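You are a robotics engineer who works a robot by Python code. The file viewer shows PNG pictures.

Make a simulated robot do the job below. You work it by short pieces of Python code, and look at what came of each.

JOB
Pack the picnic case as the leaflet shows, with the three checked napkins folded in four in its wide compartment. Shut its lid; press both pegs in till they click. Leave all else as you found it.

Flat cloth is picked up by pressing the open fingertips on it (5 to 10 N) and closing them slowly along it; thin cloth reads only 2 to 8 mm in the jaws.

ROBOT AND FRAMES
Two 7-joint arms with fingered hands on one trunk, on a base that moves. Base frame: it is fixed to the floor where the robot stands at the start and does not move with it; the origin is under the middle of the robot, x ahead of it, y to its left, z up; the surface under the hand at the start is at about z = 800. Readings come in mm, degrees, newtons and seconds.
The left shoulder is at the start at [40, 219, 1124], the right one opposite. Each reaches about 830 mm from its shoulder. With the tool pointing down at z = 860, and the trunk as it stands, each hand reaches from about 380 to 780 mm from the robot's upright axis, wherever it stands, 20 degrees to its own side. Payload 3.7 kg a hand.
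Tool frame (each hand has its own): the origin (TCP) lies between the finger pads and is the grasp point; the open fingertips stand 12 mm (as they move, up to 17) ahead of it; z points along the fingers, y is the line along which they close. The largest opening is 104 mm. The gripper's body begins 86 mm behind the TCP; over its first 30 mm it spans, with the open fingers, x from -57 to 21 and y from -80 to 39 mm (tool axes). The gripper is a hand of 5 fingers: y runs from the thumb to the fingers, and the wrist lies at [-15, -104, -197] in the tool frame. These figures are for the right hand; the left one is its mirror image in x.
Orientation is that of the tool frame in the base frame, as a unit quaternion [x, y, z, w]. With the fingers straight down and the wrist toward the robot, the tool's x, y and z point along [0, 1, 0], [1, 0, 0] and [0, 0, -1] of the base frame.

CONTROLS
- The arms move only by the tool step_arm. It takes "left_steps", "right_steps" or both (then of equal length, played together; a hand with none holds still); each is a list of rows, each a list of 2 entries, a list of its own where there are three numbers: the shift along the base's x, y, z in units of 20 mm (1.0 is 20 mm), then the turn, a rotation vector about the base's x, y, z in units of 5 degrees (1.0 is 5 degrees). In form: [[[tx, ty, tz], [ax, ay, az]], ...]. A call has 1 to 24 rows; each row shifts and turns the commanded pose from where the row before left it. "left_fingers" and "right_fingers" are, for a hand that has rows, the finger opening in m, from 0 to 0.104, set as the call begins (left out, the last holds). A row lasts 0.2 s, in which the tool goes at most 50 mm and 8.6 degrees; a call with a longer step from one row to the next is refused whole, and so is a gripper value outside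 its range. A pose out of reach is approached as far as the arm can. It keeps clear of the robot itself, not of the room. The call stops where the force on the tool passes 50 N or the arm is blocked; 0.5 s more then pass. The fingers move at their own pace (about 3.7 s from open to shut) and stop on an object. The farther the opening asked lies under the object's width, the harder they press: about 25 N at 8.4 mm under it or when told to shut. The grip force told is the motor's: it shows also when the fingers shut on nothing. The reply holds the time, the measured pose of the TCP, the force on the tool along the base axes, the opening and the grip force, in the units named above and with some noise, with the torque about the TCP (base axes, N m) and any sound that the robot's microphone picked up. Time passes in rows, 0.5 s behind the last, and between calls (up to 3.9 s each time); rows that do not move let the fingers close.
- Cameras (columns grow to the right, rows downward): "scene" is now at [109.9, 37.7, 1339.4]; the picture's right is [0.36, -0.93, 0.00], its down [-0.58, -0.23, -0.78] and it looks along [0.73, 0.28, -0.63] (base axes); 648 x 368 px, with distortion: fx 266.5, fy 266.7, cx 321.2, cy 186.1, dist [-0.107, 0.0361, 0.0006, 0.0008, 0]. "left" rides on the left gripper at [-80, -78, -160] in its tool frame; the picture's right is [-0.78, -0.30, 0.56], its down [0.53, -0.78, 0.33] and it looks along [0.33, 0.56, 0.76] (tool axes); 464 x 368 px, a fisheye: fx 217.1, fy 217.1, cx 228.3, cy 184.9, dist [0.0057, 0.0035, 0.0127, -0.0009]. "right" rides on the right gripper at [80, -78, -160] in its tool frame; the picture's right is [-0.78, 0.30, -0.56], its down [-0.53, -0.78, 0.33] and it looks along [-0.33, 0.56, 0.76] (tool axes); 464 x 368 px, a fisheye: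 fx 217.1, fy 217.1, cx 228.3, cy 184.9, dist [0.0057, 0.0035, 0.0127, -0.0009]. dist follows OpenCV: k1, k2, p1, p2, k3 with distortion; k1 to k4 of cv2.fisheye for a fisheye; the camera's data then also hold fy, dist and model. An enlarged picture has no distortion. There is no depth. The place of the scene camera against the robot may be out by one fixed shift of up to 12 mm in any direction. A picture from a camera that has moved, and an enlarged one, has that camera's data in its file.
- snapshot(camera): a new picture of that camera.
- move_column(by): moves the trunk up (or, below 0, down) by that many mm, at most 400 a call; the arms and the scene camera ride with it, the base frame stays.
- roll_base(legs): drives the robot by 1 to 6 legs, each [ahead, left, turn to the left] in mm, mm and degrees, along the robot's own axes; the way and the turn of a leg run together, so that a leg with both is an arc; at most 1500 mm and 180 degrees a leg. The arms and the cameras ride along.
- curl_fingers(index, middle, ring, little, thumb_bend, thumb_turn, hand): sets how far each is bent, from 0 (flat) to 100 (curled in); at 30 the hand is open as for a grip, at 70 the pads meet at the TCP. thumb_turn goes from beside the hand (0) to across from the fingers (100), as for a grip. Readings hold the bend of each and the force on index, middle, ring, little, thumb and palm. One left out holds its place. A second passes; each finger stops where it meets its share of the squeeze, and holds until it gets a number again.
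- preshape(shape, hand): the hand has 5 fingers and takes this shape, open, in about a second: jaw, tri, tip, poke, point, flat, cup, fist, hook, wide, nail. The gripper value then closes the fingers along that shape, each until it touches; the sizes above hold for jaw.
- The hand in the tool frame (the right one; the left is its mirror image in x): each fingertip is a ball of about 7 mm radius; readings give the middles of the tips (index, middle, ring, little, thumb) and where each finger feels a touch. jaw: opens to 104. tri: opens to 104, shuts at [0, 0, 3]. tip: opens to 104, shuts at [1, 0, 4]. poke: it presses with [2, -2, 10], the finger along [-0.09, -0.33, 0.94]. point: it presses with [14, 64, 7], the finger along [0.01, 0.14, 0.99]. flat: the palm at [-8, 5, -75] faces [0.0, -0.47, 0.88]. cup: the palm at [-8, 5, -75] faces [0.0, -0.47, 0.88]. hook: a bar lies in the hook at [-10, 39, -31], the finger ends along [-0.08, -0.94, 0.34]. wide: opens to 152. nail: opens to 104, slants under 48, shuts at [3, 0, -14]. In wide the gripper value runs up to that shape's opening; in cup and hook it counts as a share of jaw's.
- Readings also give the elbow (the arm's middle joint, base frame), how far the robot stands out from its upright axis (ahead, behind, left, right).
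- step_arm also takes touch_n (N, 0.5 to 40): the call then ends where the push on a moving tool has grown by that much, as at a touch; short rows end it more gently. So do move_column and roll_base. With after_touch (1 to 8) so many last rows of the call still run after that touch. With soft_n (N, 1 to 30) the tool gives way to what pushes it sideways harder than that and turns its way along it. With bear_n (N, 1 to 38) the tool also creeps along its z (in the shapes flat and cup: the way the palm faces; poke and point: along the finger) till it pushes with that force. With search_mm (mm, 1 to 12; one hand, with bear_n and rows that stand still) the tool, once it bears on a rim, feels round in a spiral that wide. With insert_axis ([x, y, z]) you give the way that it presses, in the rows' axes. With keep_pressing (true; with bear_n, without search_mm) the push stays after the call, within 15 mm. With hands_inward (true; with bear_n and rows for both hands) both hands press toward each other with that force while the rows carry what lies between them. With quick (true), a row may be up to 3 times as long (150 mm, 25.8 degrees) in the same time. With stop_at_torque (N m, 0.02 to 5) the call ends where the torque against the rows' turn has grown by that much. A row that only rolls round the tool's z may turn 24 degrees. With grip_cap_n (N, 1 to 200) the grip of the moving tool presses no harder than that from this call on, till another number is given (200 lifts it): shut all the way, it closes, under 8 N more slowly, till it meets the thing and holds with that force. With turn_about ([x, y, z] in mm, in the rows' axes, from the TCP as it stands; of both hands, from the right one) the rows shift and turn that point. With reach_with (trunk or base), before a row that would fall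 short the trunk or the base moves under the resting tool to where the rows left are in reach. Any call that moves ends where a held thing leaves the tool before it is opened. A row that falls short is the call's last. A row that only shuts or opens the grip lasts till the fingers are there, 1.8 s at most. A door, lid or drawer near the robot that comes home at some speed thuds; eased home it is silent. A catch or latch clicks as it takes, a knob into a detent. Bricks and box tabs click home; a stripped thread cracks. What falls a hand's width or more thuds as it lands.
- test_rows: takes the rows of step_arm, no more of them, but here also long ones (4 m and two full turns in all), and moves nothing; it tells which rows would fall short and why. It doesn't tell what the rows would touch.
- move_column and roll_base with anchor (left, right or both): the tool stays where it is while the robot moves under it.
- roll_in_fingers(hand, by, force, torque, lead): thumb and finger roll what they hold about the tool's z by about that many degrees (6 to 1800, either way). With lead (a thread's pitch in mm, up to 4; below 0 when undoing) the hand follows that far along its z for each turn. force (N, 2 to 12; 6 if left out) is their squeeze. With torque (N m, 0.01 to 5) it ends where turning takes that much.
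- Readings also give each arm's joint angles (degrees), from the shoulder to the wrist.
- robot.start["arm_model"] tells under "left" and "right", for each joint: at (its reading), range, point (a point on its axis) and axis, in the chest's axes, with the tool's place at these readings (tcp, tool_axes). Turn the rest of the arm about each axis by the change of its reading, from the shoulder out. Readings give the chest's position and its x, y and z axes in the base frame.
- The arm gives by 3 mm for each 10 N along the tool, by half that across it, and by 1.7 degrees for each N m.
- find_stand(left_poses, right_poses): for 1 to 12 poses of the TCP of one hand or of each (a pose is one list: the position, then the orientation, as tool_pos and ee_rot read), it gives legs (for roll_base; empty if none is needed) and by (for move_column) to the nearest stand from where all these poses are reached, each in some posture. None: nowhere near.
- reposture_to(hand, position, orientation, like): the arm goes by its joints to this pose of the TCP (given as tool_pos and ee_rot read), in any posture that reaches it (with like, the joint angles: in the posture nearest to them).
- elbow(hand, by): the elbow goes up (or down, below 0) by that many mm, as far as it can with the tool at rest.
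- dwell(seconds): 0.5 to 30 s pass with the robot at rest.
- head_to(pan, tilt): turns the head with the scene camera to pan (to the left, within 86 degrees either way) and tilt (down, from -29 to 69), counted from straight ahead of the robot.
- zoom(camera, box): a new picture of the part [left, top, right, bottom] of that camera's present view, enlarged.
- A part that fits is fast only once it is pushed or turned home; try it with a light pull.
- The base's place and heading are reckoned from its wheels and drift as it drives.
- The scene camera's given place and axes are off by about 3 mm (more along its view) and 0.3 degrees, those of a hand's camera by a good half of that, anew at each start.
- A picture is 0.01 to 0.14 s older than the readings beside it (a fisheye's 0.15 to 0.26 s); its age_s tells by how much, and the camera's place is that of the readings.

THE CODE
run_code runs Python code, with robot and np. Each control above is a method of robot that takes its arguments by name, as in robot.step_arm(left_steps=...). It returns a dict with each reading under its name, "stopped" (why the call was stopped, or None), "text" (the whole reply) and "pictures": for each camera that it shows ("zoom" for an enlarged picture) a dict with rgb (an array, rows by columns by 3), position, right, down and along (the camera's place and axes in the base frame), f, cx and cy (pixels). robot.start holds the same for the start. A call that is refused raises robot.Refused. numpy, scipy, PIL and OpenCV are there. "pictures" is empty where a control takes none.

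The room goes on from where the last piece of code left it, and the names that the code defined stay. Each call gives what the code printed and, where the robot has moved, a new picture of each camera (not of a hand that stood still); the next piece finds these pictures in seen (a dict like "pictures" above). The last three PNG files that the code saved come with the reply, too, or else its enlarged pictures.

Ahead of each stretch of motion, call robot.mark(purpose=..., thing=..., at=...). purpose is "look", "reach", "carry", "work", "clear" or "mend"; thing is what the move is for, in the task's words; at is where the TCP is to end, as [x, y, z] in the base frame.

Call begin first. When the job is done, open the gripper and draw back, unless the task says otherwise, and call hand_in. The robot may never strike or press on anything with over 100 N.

Request:
begin()

```text
The code runs in /workdir/runs/start0.
time: 0.0
left_tool_pos: [364.8, 446.3, 1012.8]
left_ee_rot: [0.709, 0.705, -0.003, 0.0]
left_force: [0.0, 0.0, 0.0]
left_wrist_torque: [0.0, 0.0, 0.0]
left_opening: 103.7
left_finger_force: 0.1
left_shape: jaw
left_bend: [30.0, 30.0, 30.0, 30.0, 30.0, 97.0]
left_finger forces: [0.1, 0.0, 0.0, 0.0, 0.0, 0.0]
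left_fingertips: [[-5.8, 57.8, 2.1], [11.2, 59.2, 4.5], [27.4, 60.7, 0.6], [43.3, 56.5, -18.4], [-0.7, -59.3, 1.1]]
left_joint angles: [47.1, 111.9, -40.6, 120.5, 96.1, -54.3, 18.5]
left_elbow: [-27.1, 518.0, 1208.1]
right_tool_pos: [421.9, 57.0, 1009.0]
right_ee_rot: [0.706, 0.708, 0.001, 0.003]
right_force: [0.0, 0.0, 0.0]
right_wrist_torque: [0.0, 0.0, 0.0]
right_opening: 103.7
right_finger_force: 0.1
right_shape: jaw
right_bend: [30.0, 30.0, 30.0, 30.0, 30.0, 97.0]
right_finger forces: [0.0, 0.0, 0.0, 0.1, 0.0, 0.0]
right_fingertips: [[6.0, 57.9, 2.5], [-11.0, 59.2, 3.9], [-27.8, 59.1, -0.1], [-42.8, 56.9, -19.2], [0.4, -58.9, 2.4]]
right_joint angles: [105.8, 9.6, -89.1, 109.1, -111.0, 94.2, -81.7]
right_elbow: [343.9, -252.0, 1211.0]
trunk travel left (down, up): [-361.0, 110.0]
robot x, y, heading: [2.6, 2.3, -0.0]
stands out: [500.0, 370.0, 590.0, 300.0]
chest position: [1.0, 2.5, 1123.6]
chest axes: [[1.0, 0.0, -0.0009], [0.0, 1.0, -0.0022], [0.0009, 0.0022, 1.0]]
head pan, tilt: [21.4, 38.6]
at 0 s; pictures: scene, right, left
```

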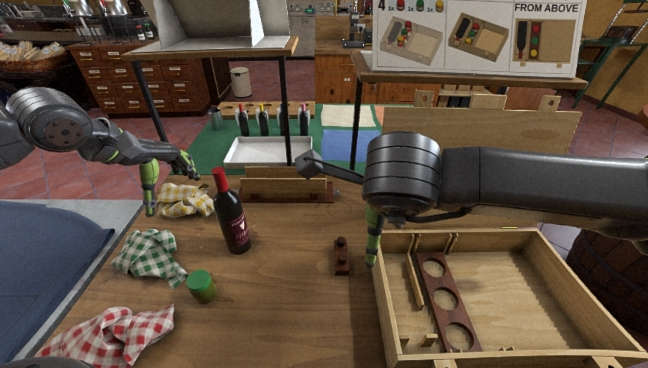

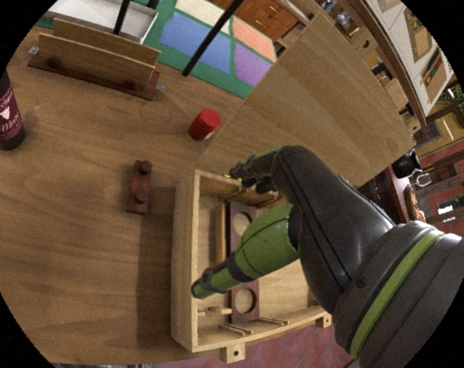

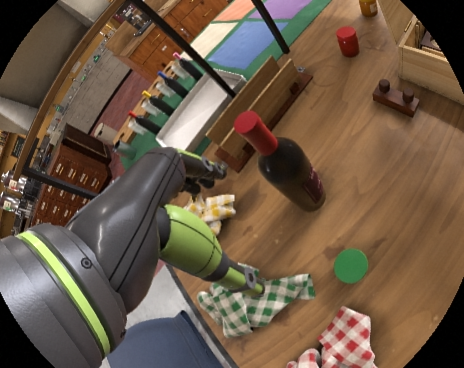

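```python
from PIL import Image
import cv2, json
print({k:(v if k not in('pictures','arm_model','text') else None) for k,v in robot.start.items()})
print(robot.start['arm_model'])
for c,p in robot.start['pictures'].items():
    print(c,{k:v for k,v in p.items() if k!='rgb'})
z=robot.zoom(camera='scene',box=[365,0,600,90])
print(z['text'])
```

```text
{'stopped': None, 'text': None, 'time': 0.0, 'left_tool_pos': [364.8, 446.3, 1012.8], 'left_ee_rot': [0.709, 0.705, -0.003, 0.0], 'left_force': [0.0, 0.0, 0.0], 'left_wrist_torque': [0.0, 0.0, 0.0], 'left_opening': 103.7, 'left_finger_force': 0.1, 'left_shape': 'jaw', 'left_bend': [30.0, 30.0, 30.0, 30.0, 30.0, 97.0], 'left_finger forces': [0.1, 0.0, 0.0, 0.0, 0.0, 0.0], 'left_fingertips': [[-5.8, 57.8, 2.1], [11.2, 59.2, 4.5], [27.4, 60.7, 0.6], [43.3, 56.5, -18.4], [-0.7, -59.3, 1.1]], 'left_joint angles': [47.1, 111.9, -40.6, 120.5, 96.1, -54.3, 18.5], 'left_elbow': [-27.1, 518.0, 1208.1], 'right_tool_pos': [421.9, 57.0, 1009.0], 'right_ee_rot': [0.706, 0.708, 0.001, 0.003], 'right_force': [0.0, 0.0, 0.0], 'right_wrist_torque': [0.0, 0.0, 0.0], 'right_opening': 103.7, 'right_finger_force': 0.1, 'right_shape': 'jaw', 'right_bend': [30.0, 30.0, 30.0, 30.0, 30.0, 97.0], 'right_finger forces': [0.0, 0.0, 0.0, 0.1, 0.0, 0.0], 'right_fingertips': [[6.0, 57.9, 2.5], [-11.0, 59.2, 3.9], [-27.8, 59.1, -0.1], [-42.8, 56.9, -19.2], [0.4, -58.9, 2.4]], 'right_joint angles': [105.8, 9.6, -89.1, 109.1, -111.0, 94.2, -81.7], 'right_elbow': [343.9, -252.0, 1211.0], 'trunk travel left (down, up)': [-361.0, 110.0], 'robot x, y, heading': [2.6, 2.3, -0.0], 'stands out': [500.0, 370.0, 590.0, 300.0], 'chest position': [1.0, 2.5, 1123.6], 'chest axes': [[1.0, 0.0, -0.0009], [0.0, 1.0, -0.0022], [0.0009, 0.0022, 1.0]], 'head pan, tilt': [21.4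, 38.6], 'pictures': None, 'arm_model': None}
{'left': {'at': [47.08, 111.87, -40.61, 120.53, 96.13, -54.33, 18.47], 'range': [[-66.0, 170.0], [-23.0, 147.0], [-147.0, 147.0], [2.0, 144.0], [-164.0, 164.0], [-115.0, 115.0], [-172.0, 172.0]], 'point': [[39.0, 148.2, 0.9], [39.0, 216.7, 1.1], [13.1, 304.9, 25.4], [-28.4, 515.7, 85.0], [67.1, 509.5, 90.5], [259.2, 457.3, 89.7], [292.2, 457.1, 45.7]], 'axis': [[0.0, -1.0, -0.0022], [0.6803, -0.0016, 0.7329], [0.273, -0.9275, -0.2554], [0.0735, 0.2848, -0.9558], [-0.9649, 0.2626, 0.0041], [-0.2586, -0.947, -0.1903], [-0.6001, 0.0031, 0.7999]], 'slides': [False, False, False, False, False, False, False], 'tcp': [363.1, 441.7, -107.7], 'tool_axes': [[0.0054, 1.0, 0.0002], [1.0, -0.0054, -0.0021], [-0.0021, 0.0002, -1.0]]}, 'right': {'at': [105.78, 9.59, -89.13, 109.05, -111.03, 94.16, -81.68], 'range': [[-66.0, 170.0], [-23.0, 147.0], [-147.0, 147.0], [2.0, 144.0], [-164.0, 164.0], [-115.0, 115.0], [-172.0, 172.0]], 'point': [[39.0, -153.1, 0.3], [39.0, -221.6, 0.1], [129.3, -237.5, 25.7], [343.1, -254.9, 86.6], [346.8, -159.2, 89.3], [314.6, 37.2, 83.6], [347.9, 37.3, 39.9]], 'axis': [[0.0, -1.0, -0.0022], [0.2728, 0.0021, -0.9621], [0.9486, -0.1672, 0.2686], [-0.2752, -0.017, 0.9613], [-0.1621, 0.9864, -0.0289], [-0.7858, -0.1467, -0.6009], [0.6071, 0.0029, -0.7946]], 'slides': [False, False, False, False, False, False, False], 'tcp': [420.3, 52.7, -112.9], 'tool_axes': [[-0.0034, 1.0, 0.001], [1.0, 0.0034, 0.0067], [0.0067, 0.001, -1.0]]}}
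scene {'position': array([ 109.9,   37.7, 1339.4]), 'right': array([ 0.3648, -0.9311,  0.0017]), 'down': array([-0.5818, -0.2294, -0.7803]), 'along': array([ 0.7269,  0.2837, -0.6254]), 'f': 266.5, 'cx': 321.2, 'cy': 186.1, 'fy': 266.7, 'dist': array([-0.107 ,  0.0361,  0.0006,  0.0008,  0.    ]), 'model': 'radial', 'age_s': 0.041}
right {'position': array([ 344.1,  137.2, 1168.5]), 'right': array([ 0.2956, -0.7731,  0.5613]), 'down': array([-0.7738, -0.5382, -0.3338]), 'along': array([ 0.5602, -0.3357, -0.7573]), 'f': 217.1, 'cx': 228.3, 'cy': 184.9, 'fy': 217.1, 'dist': array([ 0.0057,  0.0035,  0.0127, -0.0009]), 'model': 'fisheye', 'age_s': 0.204}
left {'position': array([ 287.3,  367.1, 1173.1]), 'right': array([-0.3029, -0.777 , -0.5518]), 'down': array([-0.7749,  0.5378, -0.332 ]), 'along': array([ 0.5549,  0.327 , -0.765 ]), 'f': 217.1, 'cx': 228.3, 'cy': 184.9, 'fy': 217.1, 'dist': array([ 0.0057,  0.0035,  0.0127, -0.0009]), 'model': 'fisheye', 'age_s': 0.207}
2.52 times; it has an f, cx and cy of its own
at 0 s; pictures: 002_zoom.png
```

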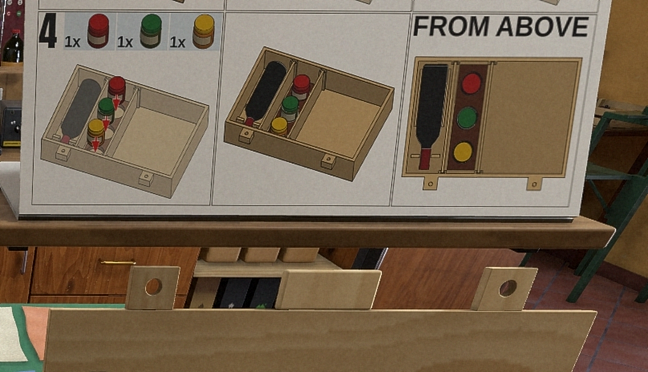

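```python
robot.mark(purpose="look", thing="leaflet", at=[421.9,57,1009])
r=robot.head_to(pan=-3,tilt=8)
print(r['text'])
s=robot.snapshot(camera='scene')
print({k:v for k,v in s['pictures']['scene'].items() if k!='rgb'})
```

```text
time: 1.4
left_tool_pos: [364.8, 446.1, 1013.0]
left_ee_rot: [0.709, 0.705, -0.004, 0.0]
left_force: [0.1, 0.1, -0.2]
left_wrist_torque: [-0.02, 0.0, -0.01]
left_opening: 103.7
left_finger_force: 0.1
left_shape: jaw
left_bend: [30.0, 30.0, 30.0, 30.0, 30.0, 97.0]
left_finger forces: [0.0, 0.1, 0.0, 0.0, 0.0, 0.0]
left_fingertips: [[-5.8, 57.8, 2.1], [11.2, 59.2, 4.5], [27.4, 60.7, 0.6], [43.3, 56.5, -18.4], [-0.7, -59.3, 1.1]]
left_joint angles: [47.1, 111.8, -40.5, 120.5, 96.3, -54.4, 18.4]
left_elbow: [-27.1, 518.0, 1208.1]
right_tool_pos: [422.2, 56.8, 1009.0]
right_ee_rot: [0.706, 0.708, -0.001, 0.003]
right_force: [0.0, 0.0, 0.1]
right_wrist_torque: [0.01, 0.01, 0.0]
right_opening: 103.7
right_finger_force: 0.1
right_shape: jaw
right_bend: [30.0, 30.0, 30.0, 30.0, 30.0, 97.0]
right_finger forces: [0.0, 0.0, 0.0, 0.0, 0.1, 0.1]
right_fingertips: [[6.0, 57.9, 2.5], [-11.0, 59.2, 3.9], [-27.8, 59.1, -0.1], [-42.8, 56.9, -19.2], [0.4, -58.9, 2.4]]
right_joint angles: [105.8, 9.6, -89.1, 109.0, -111.0, 94.2, -81.8]
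right_elbow: [343.9, -252.0, 1211.0]
trunk travel left (down, up): [-361.0, 110.0]
robot x, y, heading: [2.6, 2.3, -0.0]
stands out: [500.0, 370.0, 590.0, 300.0]
chest position: [1.0, 2.4, 1123.6]
chest axes: [[1.0, 0.0, -0.0009], [0.0, 1.0, -0.0022], [0.0009, 0.0022, 1.0]]
head pan, tilt: [-3.1, 8.1]
{'position': array([ 125.6,   -2.6, 1394. ]), 'right': array([-0.0538, -0.9986,  0.0022]), 'down': array([-0.1415,  0.0054, -0.9899]), 'along': array([ 0.9885, -0.0535, -0.1416]), 'f': 266.5, 'cx': 321.2, 'cy': 186.1, 'fy': 266.7, 'dist': array([-0.107 ,  0.0361,  0.0006,  0.0008,  0.    ]), 'model': 'radial', 'age_s': 0.031}
at 1 s; pictures: scene
```

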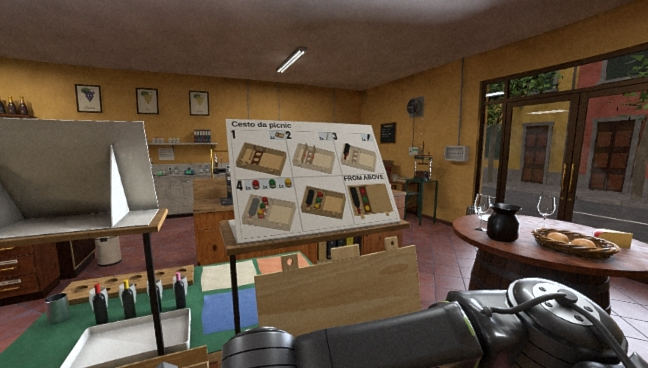

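```python
def zsave(cam,box,name,scale=1.6):
    z=robot.zoom(camera=cam,box=box)
    p=z['pictures']['zoom']
    im=Image.fromarray(p['rgb'])
    im=im.resize((int(im.width*scale),int(im.height*scale)),Image.LANCZOS)
    im.save(name)
    return p
zsave('scene',[222,112,408,248],'a.png',2)
zsave('scene',[228,128,338,182],'b.png',2)
zsave('scene',[285,128,395,182],'c.png',2)
```

```text
at 1 s; pictures: a.png, b.png, c.png
```

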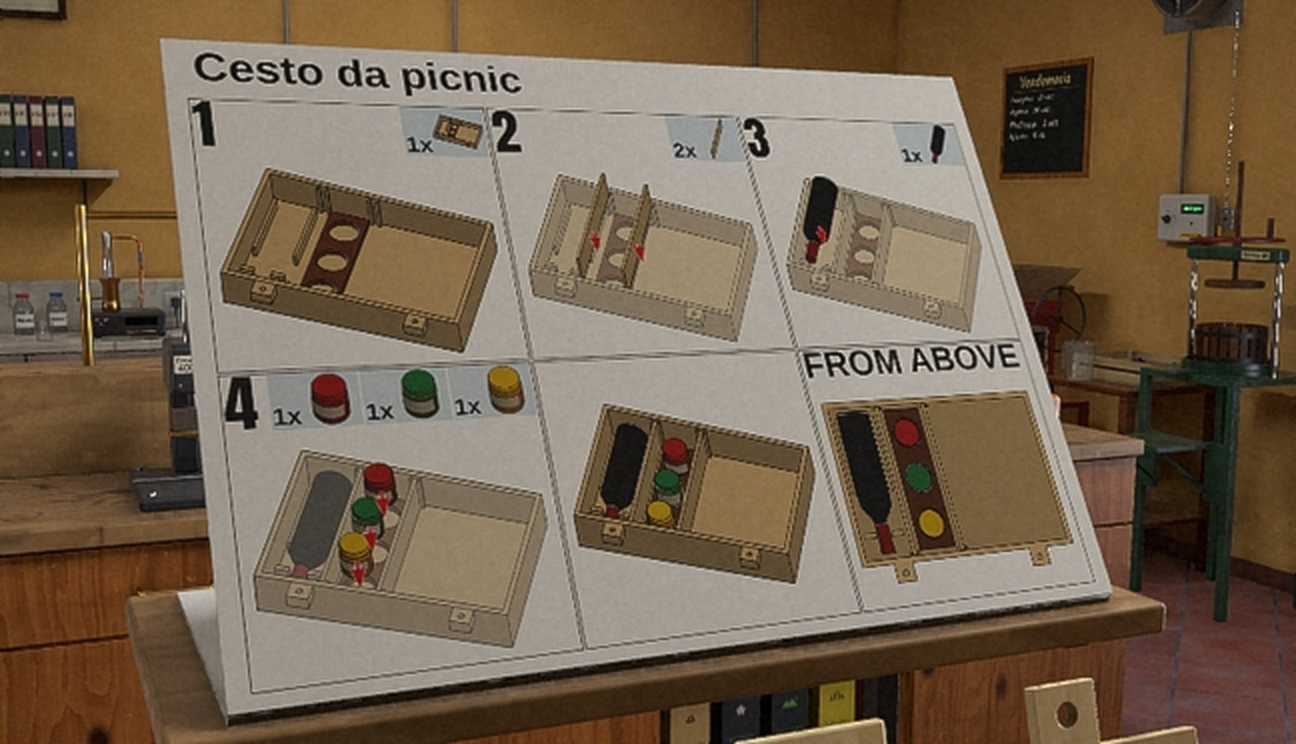

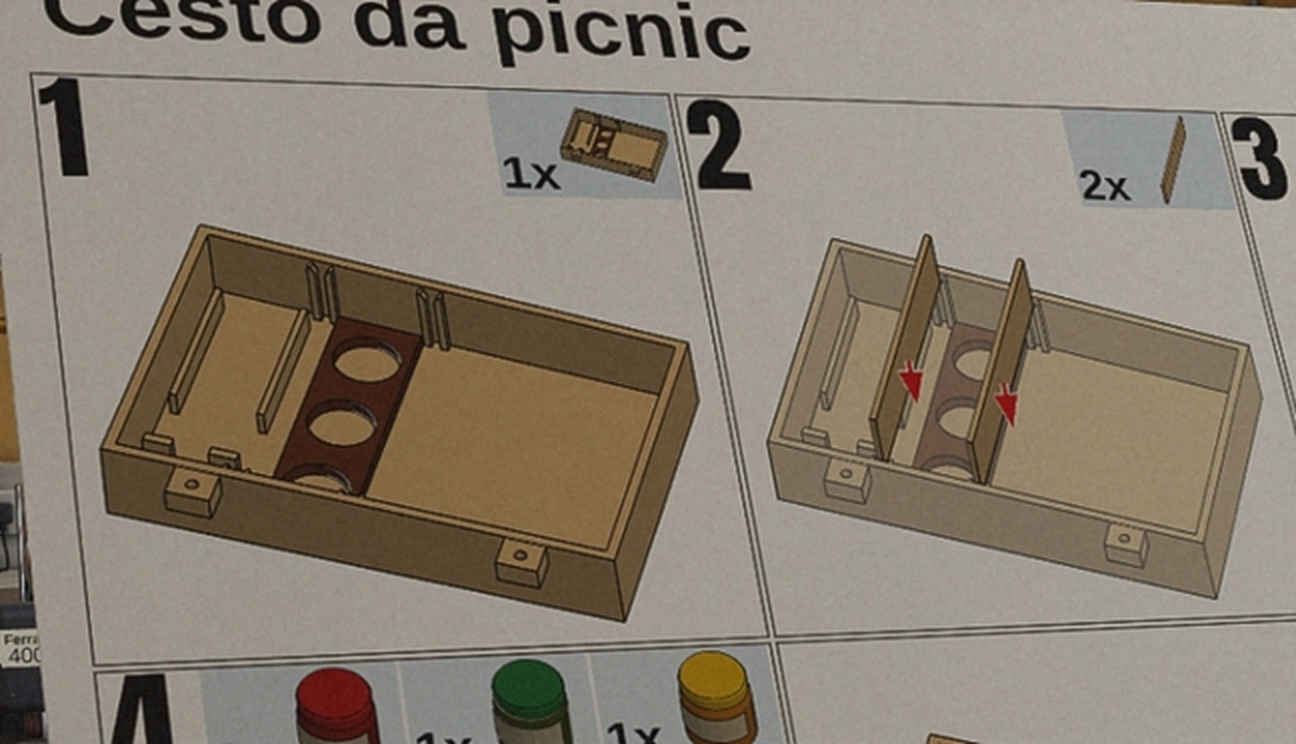

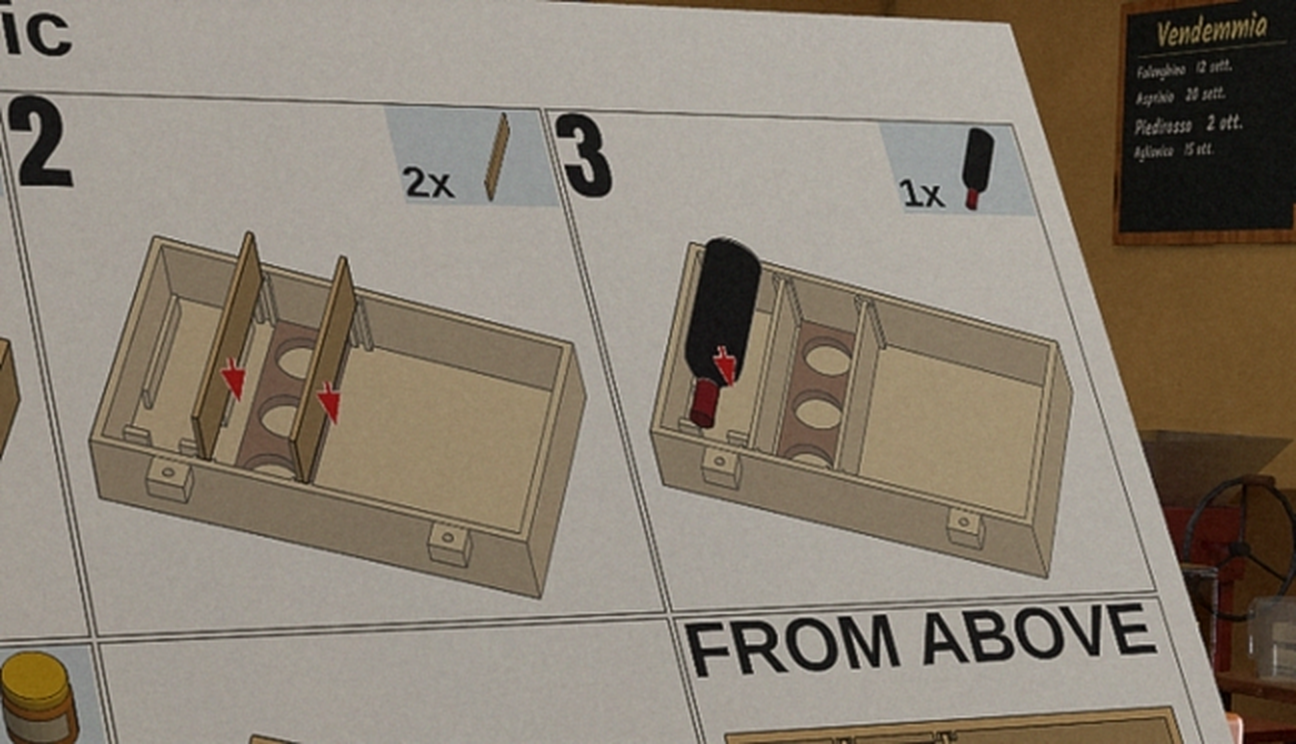

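```python
S={}
S['leaf']=s['pictures']['scene']
for k in ('scene','left','right'): S['start_'+k]=robot.start['pictures'][k]
zsave('scene',[290,175,400,229],'a.png',2)
S['lid_top']=zsave('scene',[245,225,425,325],'c.png',2)
robot.mark(purpose="look", thing="things on the table", at=[421.9,57,1009])
r=robot.head_to(pan=10,tilt=52)
s=robot.snapshot(camera='scene'); S['t1']=s['pictures']['scene']
Image.fromarray(S['t1']['rgb']).resize((1296,736),Image.LANCZOS).save('b.png')
print({k:v for k,v in S['t1'].items() if k!='rgb'})
```

```text
{'position': array([ 102.4,   17.3, 1318.6]), 'right': array([ 0.1746, -0.9846,  0.002 ]), 'down': array([-0.7766, -0.139 , -0.6145]), 'along': array([ 0.6053,  0.1058, -0.7889]), 'f': 266.5, 'cx': 321.2, 'cy': 186.1, 'fy': 266.7, 'dist': array([-0.107 ,  0.0361,  0.0006,  0.0008,  0.    ]), 'model': 'radial', 'age_s': 0.036}
at 3 s; pictures: scene, a.png, c.png, b.png
```

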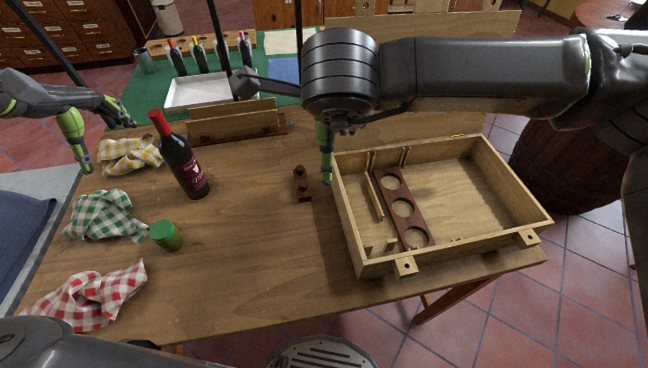

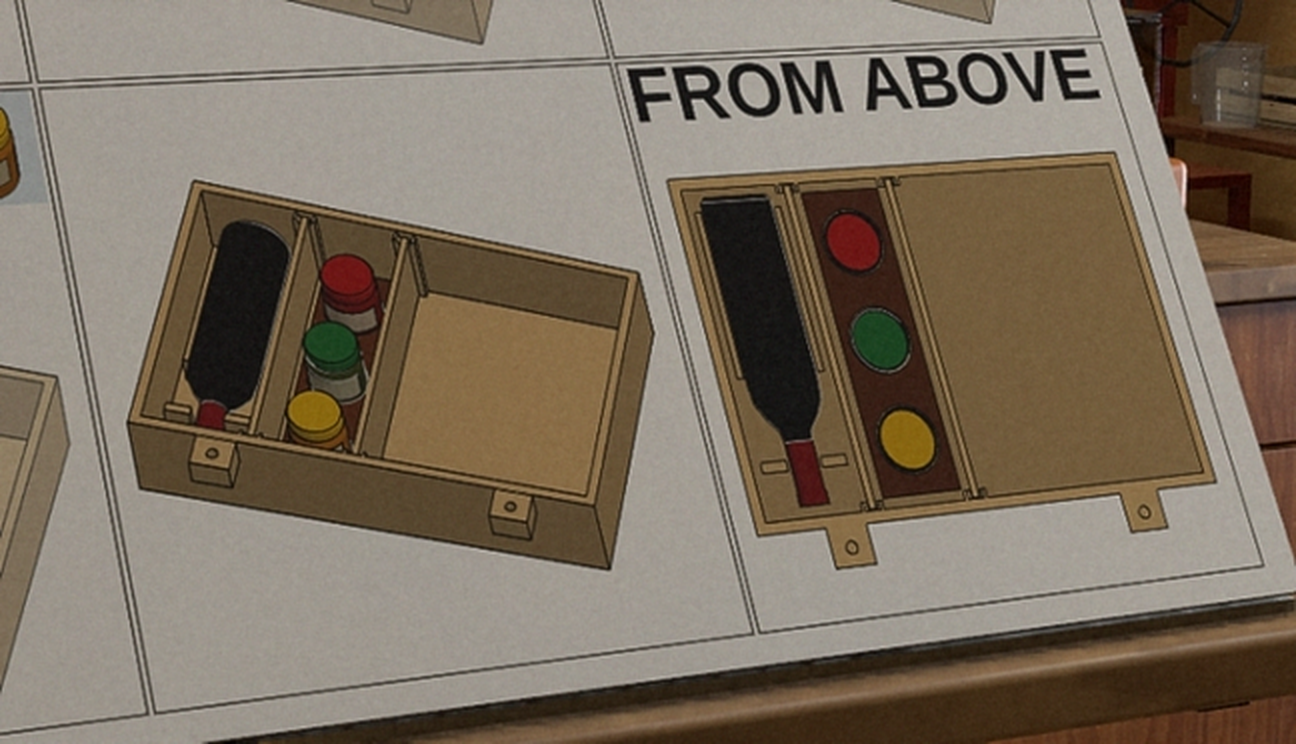

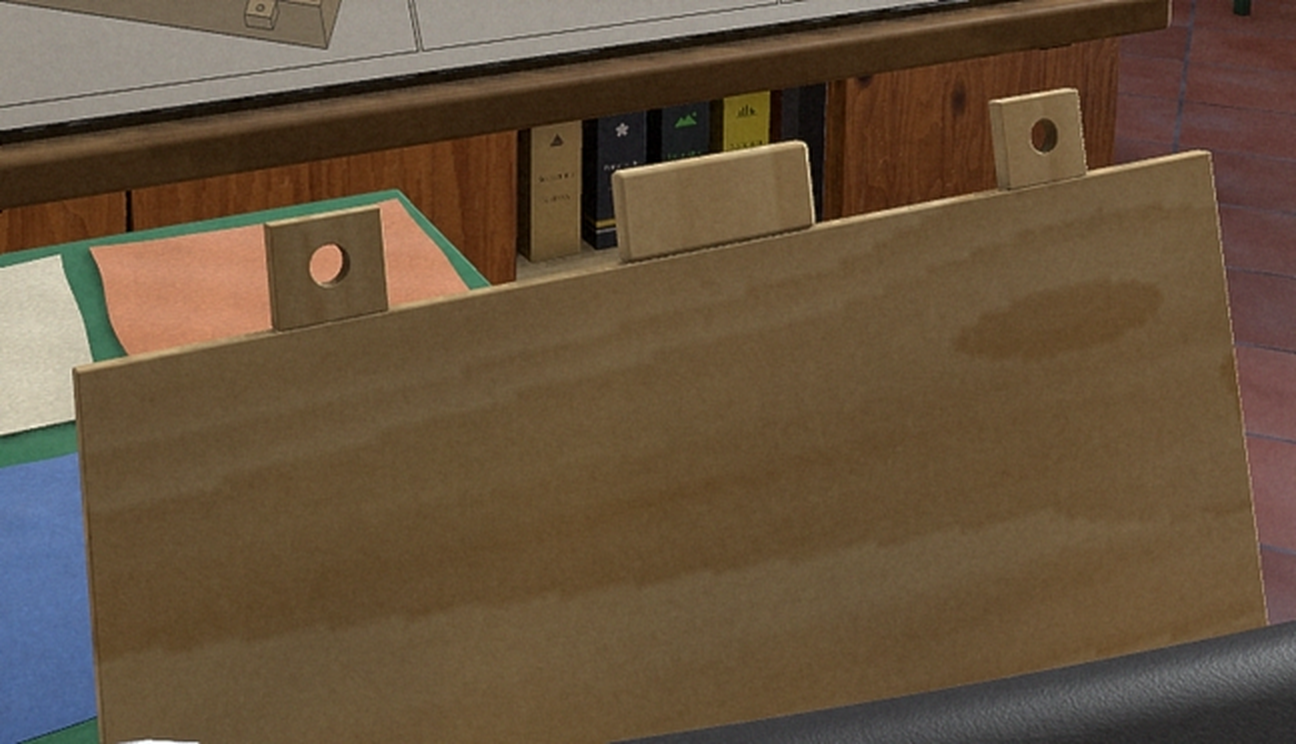

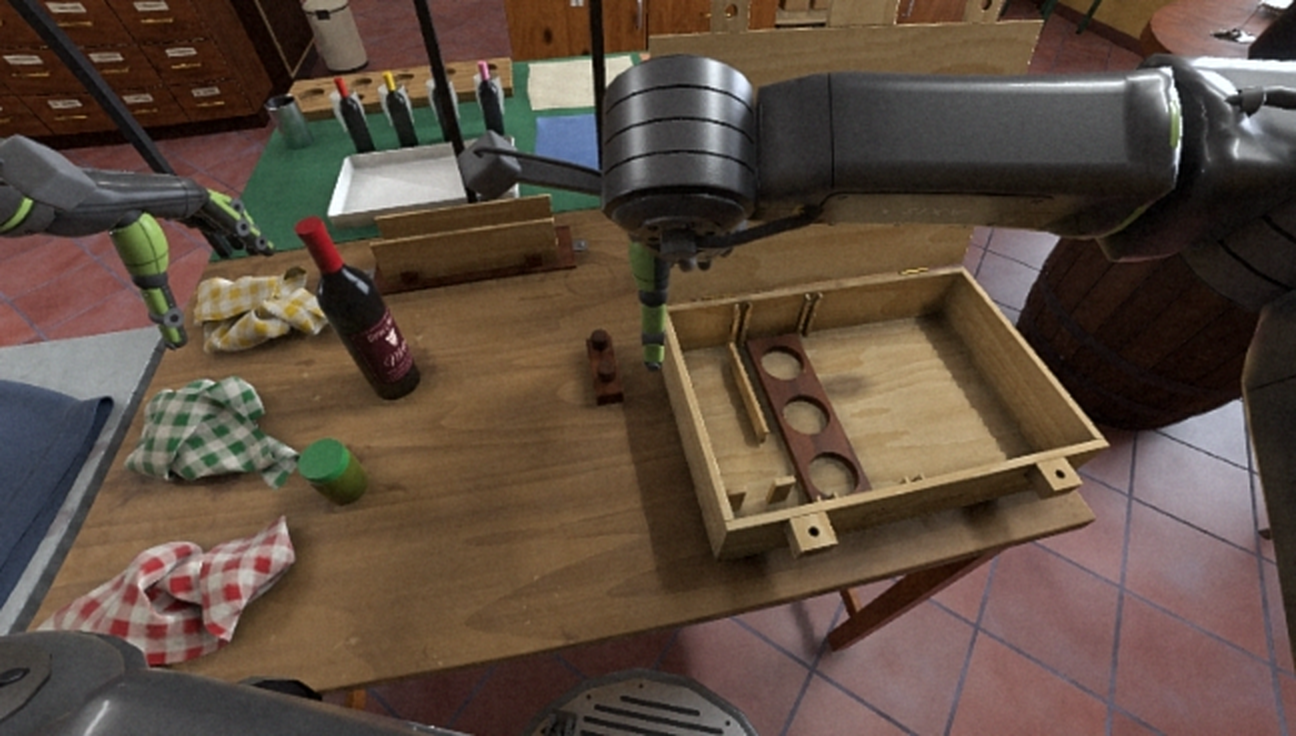

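```python
from scipy.spatial.transform import Rotation as Rot
from scipy.optimize import least_squares
np.set_printoptions(precision=1,suppress=True)
def Kof(p): return np.array([[p['f'],0,p['cx']],[0,p.get('fy',p['f']),p['cy']],[0,0,1.]])
def Rof(p): return np.stack([p['right'],p['down'],p['along']],1).astype(float)
def ray(p,uv):
    uv=np.array(uv,float).reshape(-1,1,2)
    m=p.get('model')
    if m=='fisheye':
        d=np.array(p['dist'],float); xy=(uv.reshape(-1,2)-[p['cx'],p['cy']])/[p['f'],p.get('fy',p['f'])]
        td=np.linalg.norm(xy,axis=1); t=td.copy()
        for _ in range(12):
            t=t-(t*(1+d[0]*t**2+d[1]*t**4+d[2]*t**6+d[3]*t**8)-td)/(1+3*d[0]*t**2+5*d[1]*t**4+7*d[2]*t**6+9*d[3]*t**8)
        v=np.c_[xy/np.maximum(td,1e-9)[:,None]*np.sin(t)[:,None],np.cos(t)]
    else:
        d=np.array(p['dist'],float) if (m=='radial') else np.zeros(5)
        xy=cv2.undistortPointsIter(uv,Kof(p),d,None,None,(cv2.TERM_CRITERIA_COUNT,50,0)).reshape(-1,2)
        v=np.c_[xy,np.ones(len(xy))]
    v=v@Rof(p).T
    v/=np.linalg.norm(v,axis=1)[:,None]
    return v[0] if len(v)==1 else v
def proj(p,X):
    X=np.array(X,float).reshape(-1,3); c=(X-p['position'])@Rof(p); m=p.get('model')
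    if m=='fisheye':
        d=p['dist']; r=np.hypot(c[:,0],c[:,1]); t=np.arctan2(r,c[:,2])
        td=t*(1+d[0]*t**2+d[1]*t**4+d[2]*t**6+d[3]*t**8); xy=c[:,:2]/np.maximum(r,1e-9)[:,None]*td[:,None]
    else:
        xy=c[:,:2]/c[:,2:]
        if m=='radial':
            k1,k2,p1,p2,k3=p['dist']; x,y=xy.T; r2=x*x+y*y; g=1+k1*r2+k2*r2**2+k3*r2**3
            xy=np.c_[x*g+2*p1*x*y+p2*(r2+2*x*x),y*g+p1*(r2+2*y*y)+2*p2*x*y]
    uv=xy*[p['f'],p.get('fy',p['f'])]+[p['cx'],p['cy']]
    return uv[0] if len(uv)==1 else uv
def onz(p,uv,z):
    v=np.atleast_2d(ray(p,uv)); t=(z-p['position'][2])/v[:,2]; X=p['position']+v*t[:,None]
    return X[0] if len(X)==1 else X
def tri(*obs):
    A=np.zeros((3,3));b=np.zeros(3); L=[]
    for p,uv in obs:
        v=ray(p,uv); M=np.eye(3)-np.outer(v,v); A+=M; b+=M@p['position']; L.append((M,p['position']))
    X=np.linalg.solve(A,b)
    return X,np.round([np.linalg.norm(M@(X-o)) for M,o in L],1)
def zs(cam,box,name,scale=2):
    z=robot.zoom(camera=cam,box=[int(b) for b in box]); p=dict(z['pictures']['zoom'])
    h,w=p['rgb'].shape[:2]
    p['rgb']=cv2.resize(p['rgb'],(int(w*scale),int(h*scale)),interpolation=cv2.INTER_CUBIC)
    p['fy']=p.get('fy',p['f'])*scale; p['f']*=scale; p['cx']=(p['cx']+.5)*scale-.5; p['cy']=(p['cy']+.5)*scale-.5
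    if name: Image.fromarray(p['rgb']).save(name)
    return p
S['case1']=zs('scene',[315,120,565,290],'a.png')
print({k:v for k,v in S['case1'].items() if k!='rgb'},S['case1']['rgb'].shape)
S['rack1']=zs('scene',[170,85,330,215],'b.png')
S['nap1']=zs('scene',[10,100,230,340],'c.png')
```

```text
{'position': array([ 102.4,   17.3, 1318.6]), 'right': array([ 0.2, -1. ,  0. ]), 'down': array([-0.8, -0.1, -0.6]), 'along': array([ 0.6,  0.1, -0.8]), 'f': 1083.6, 'cx': 126.9, 'cy': 289.9, 'age_s': 0.036, 'fy': 1083.6} (744, 1296, 3)
at 3 s; pictures: a.png, b.png, c.png
```

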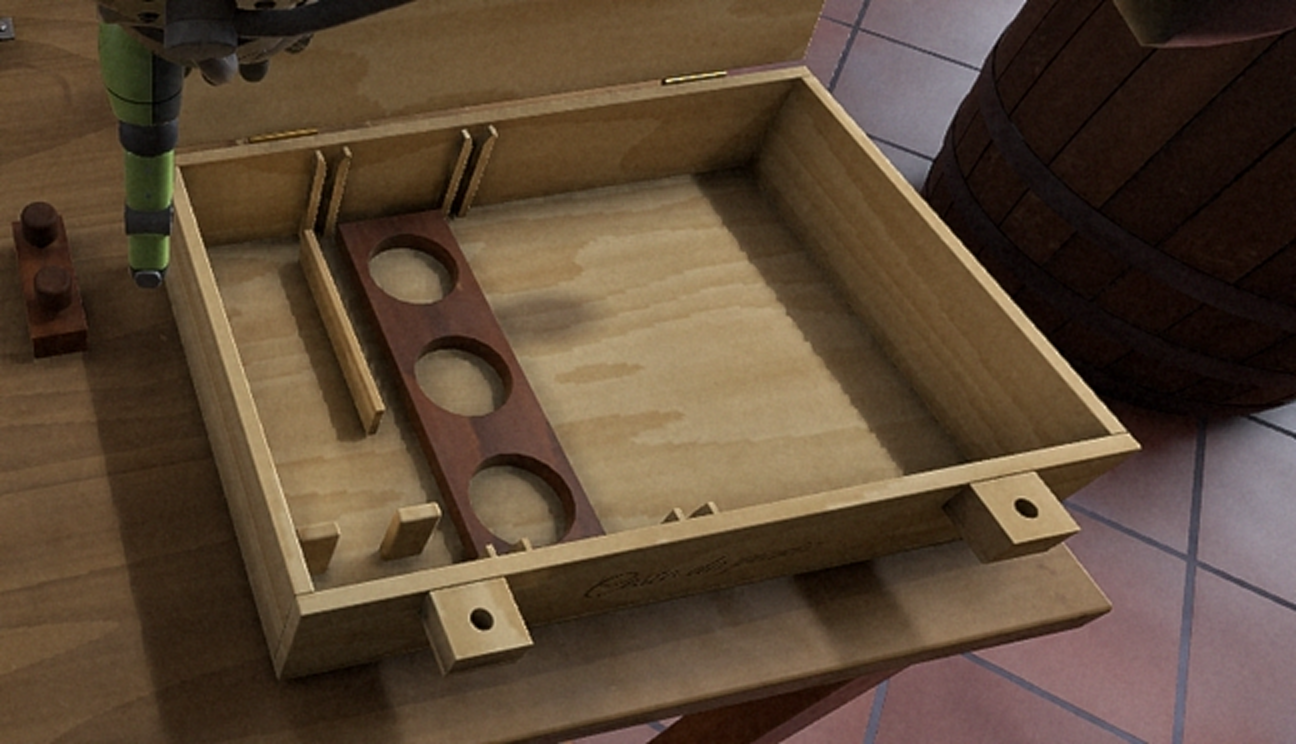

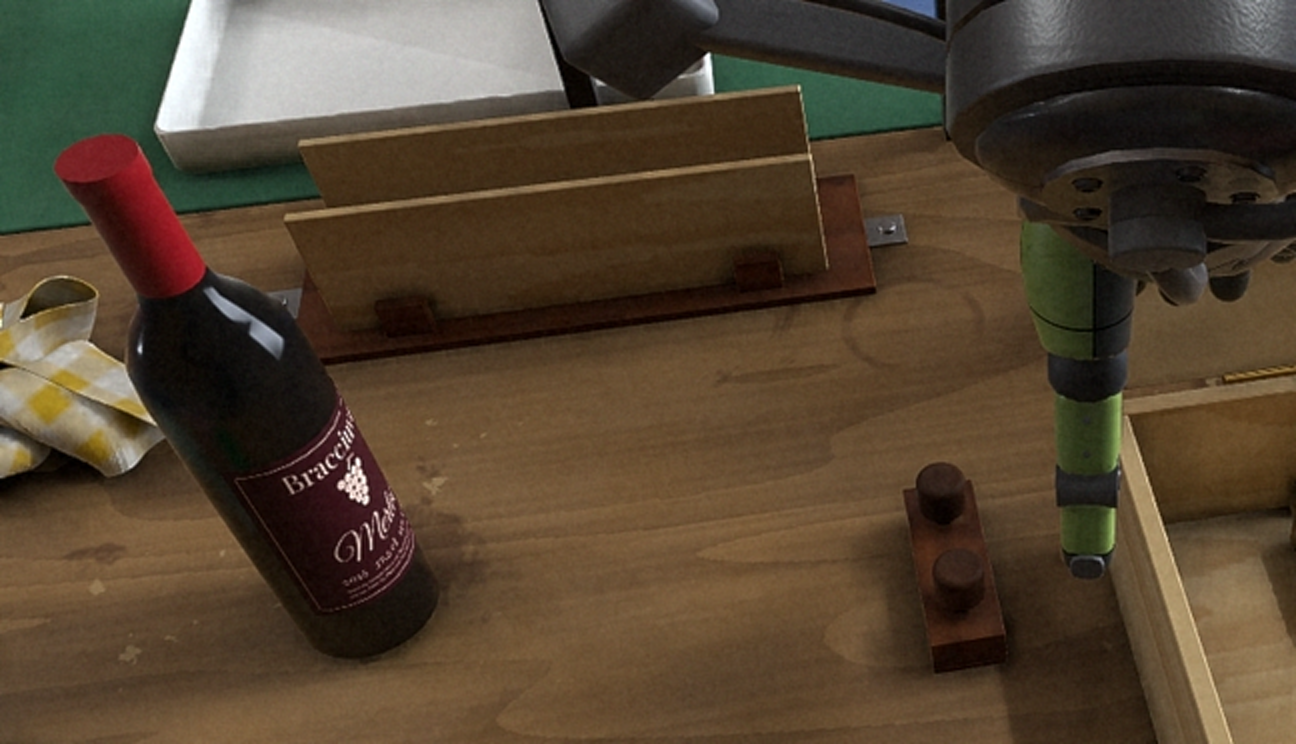

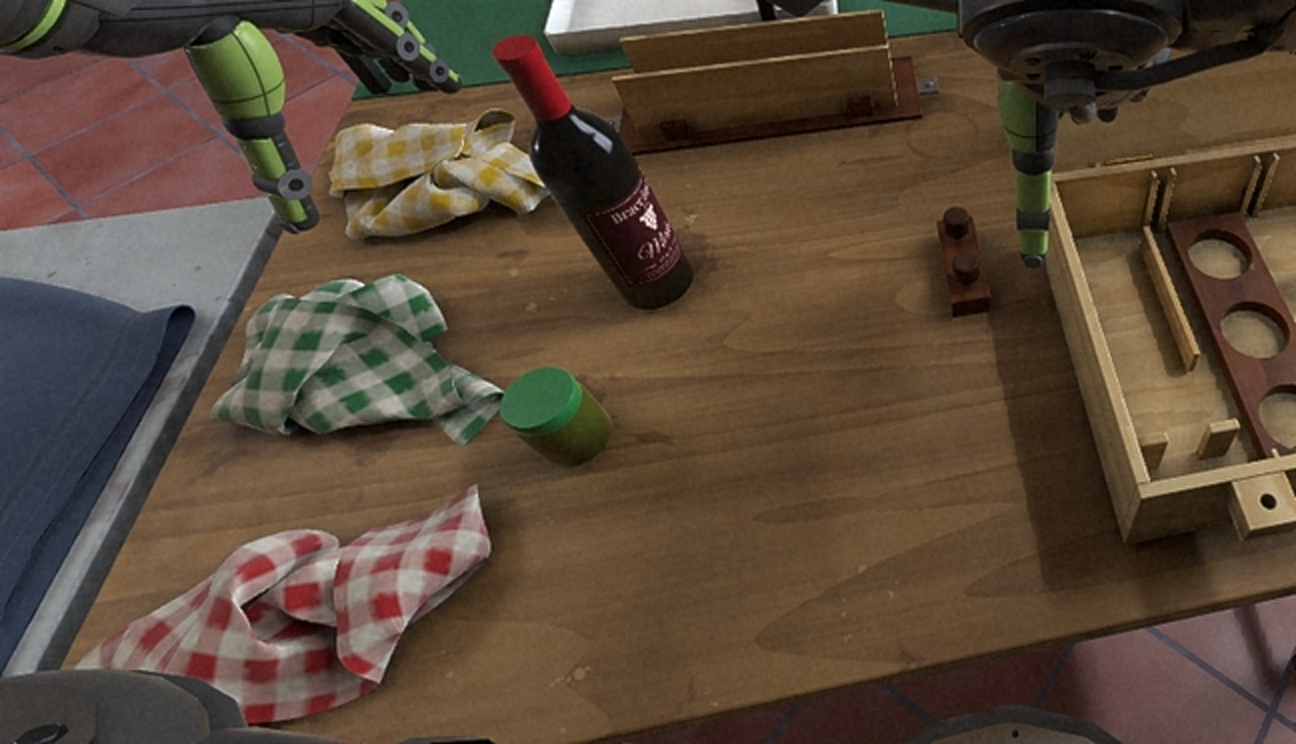

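```python
S['R_case']=zs('right',[150,150,350,368],'a.png',2.5)
print(S['R_case']['rgb'].shape,{k:v for k,v in S['R_case'].items() if k!='rgb'})
S['R_rack']=zs('right',[15,0,245,180],'b.png',2.5)
S['L_far']=zs('left',[200,0,464,210],'c.png',2.5)
```

```text
(1160, 1160, 3) {'position': array([ 344.5,  137.1, 1168.5]), 'right': array([ 0.3, -0.8,  0.6]), 'down': array([-0.8, -0.5, -0.3]), 'along': array([ 0.6, -0.3, -0.8]), 'f': 796.0, 'cx': 442.0, 'cy': 144.5, 'age_s': 0.2, 'fy': 796.0}
at 3 s; pictures: a.png, b.png, c.png
```

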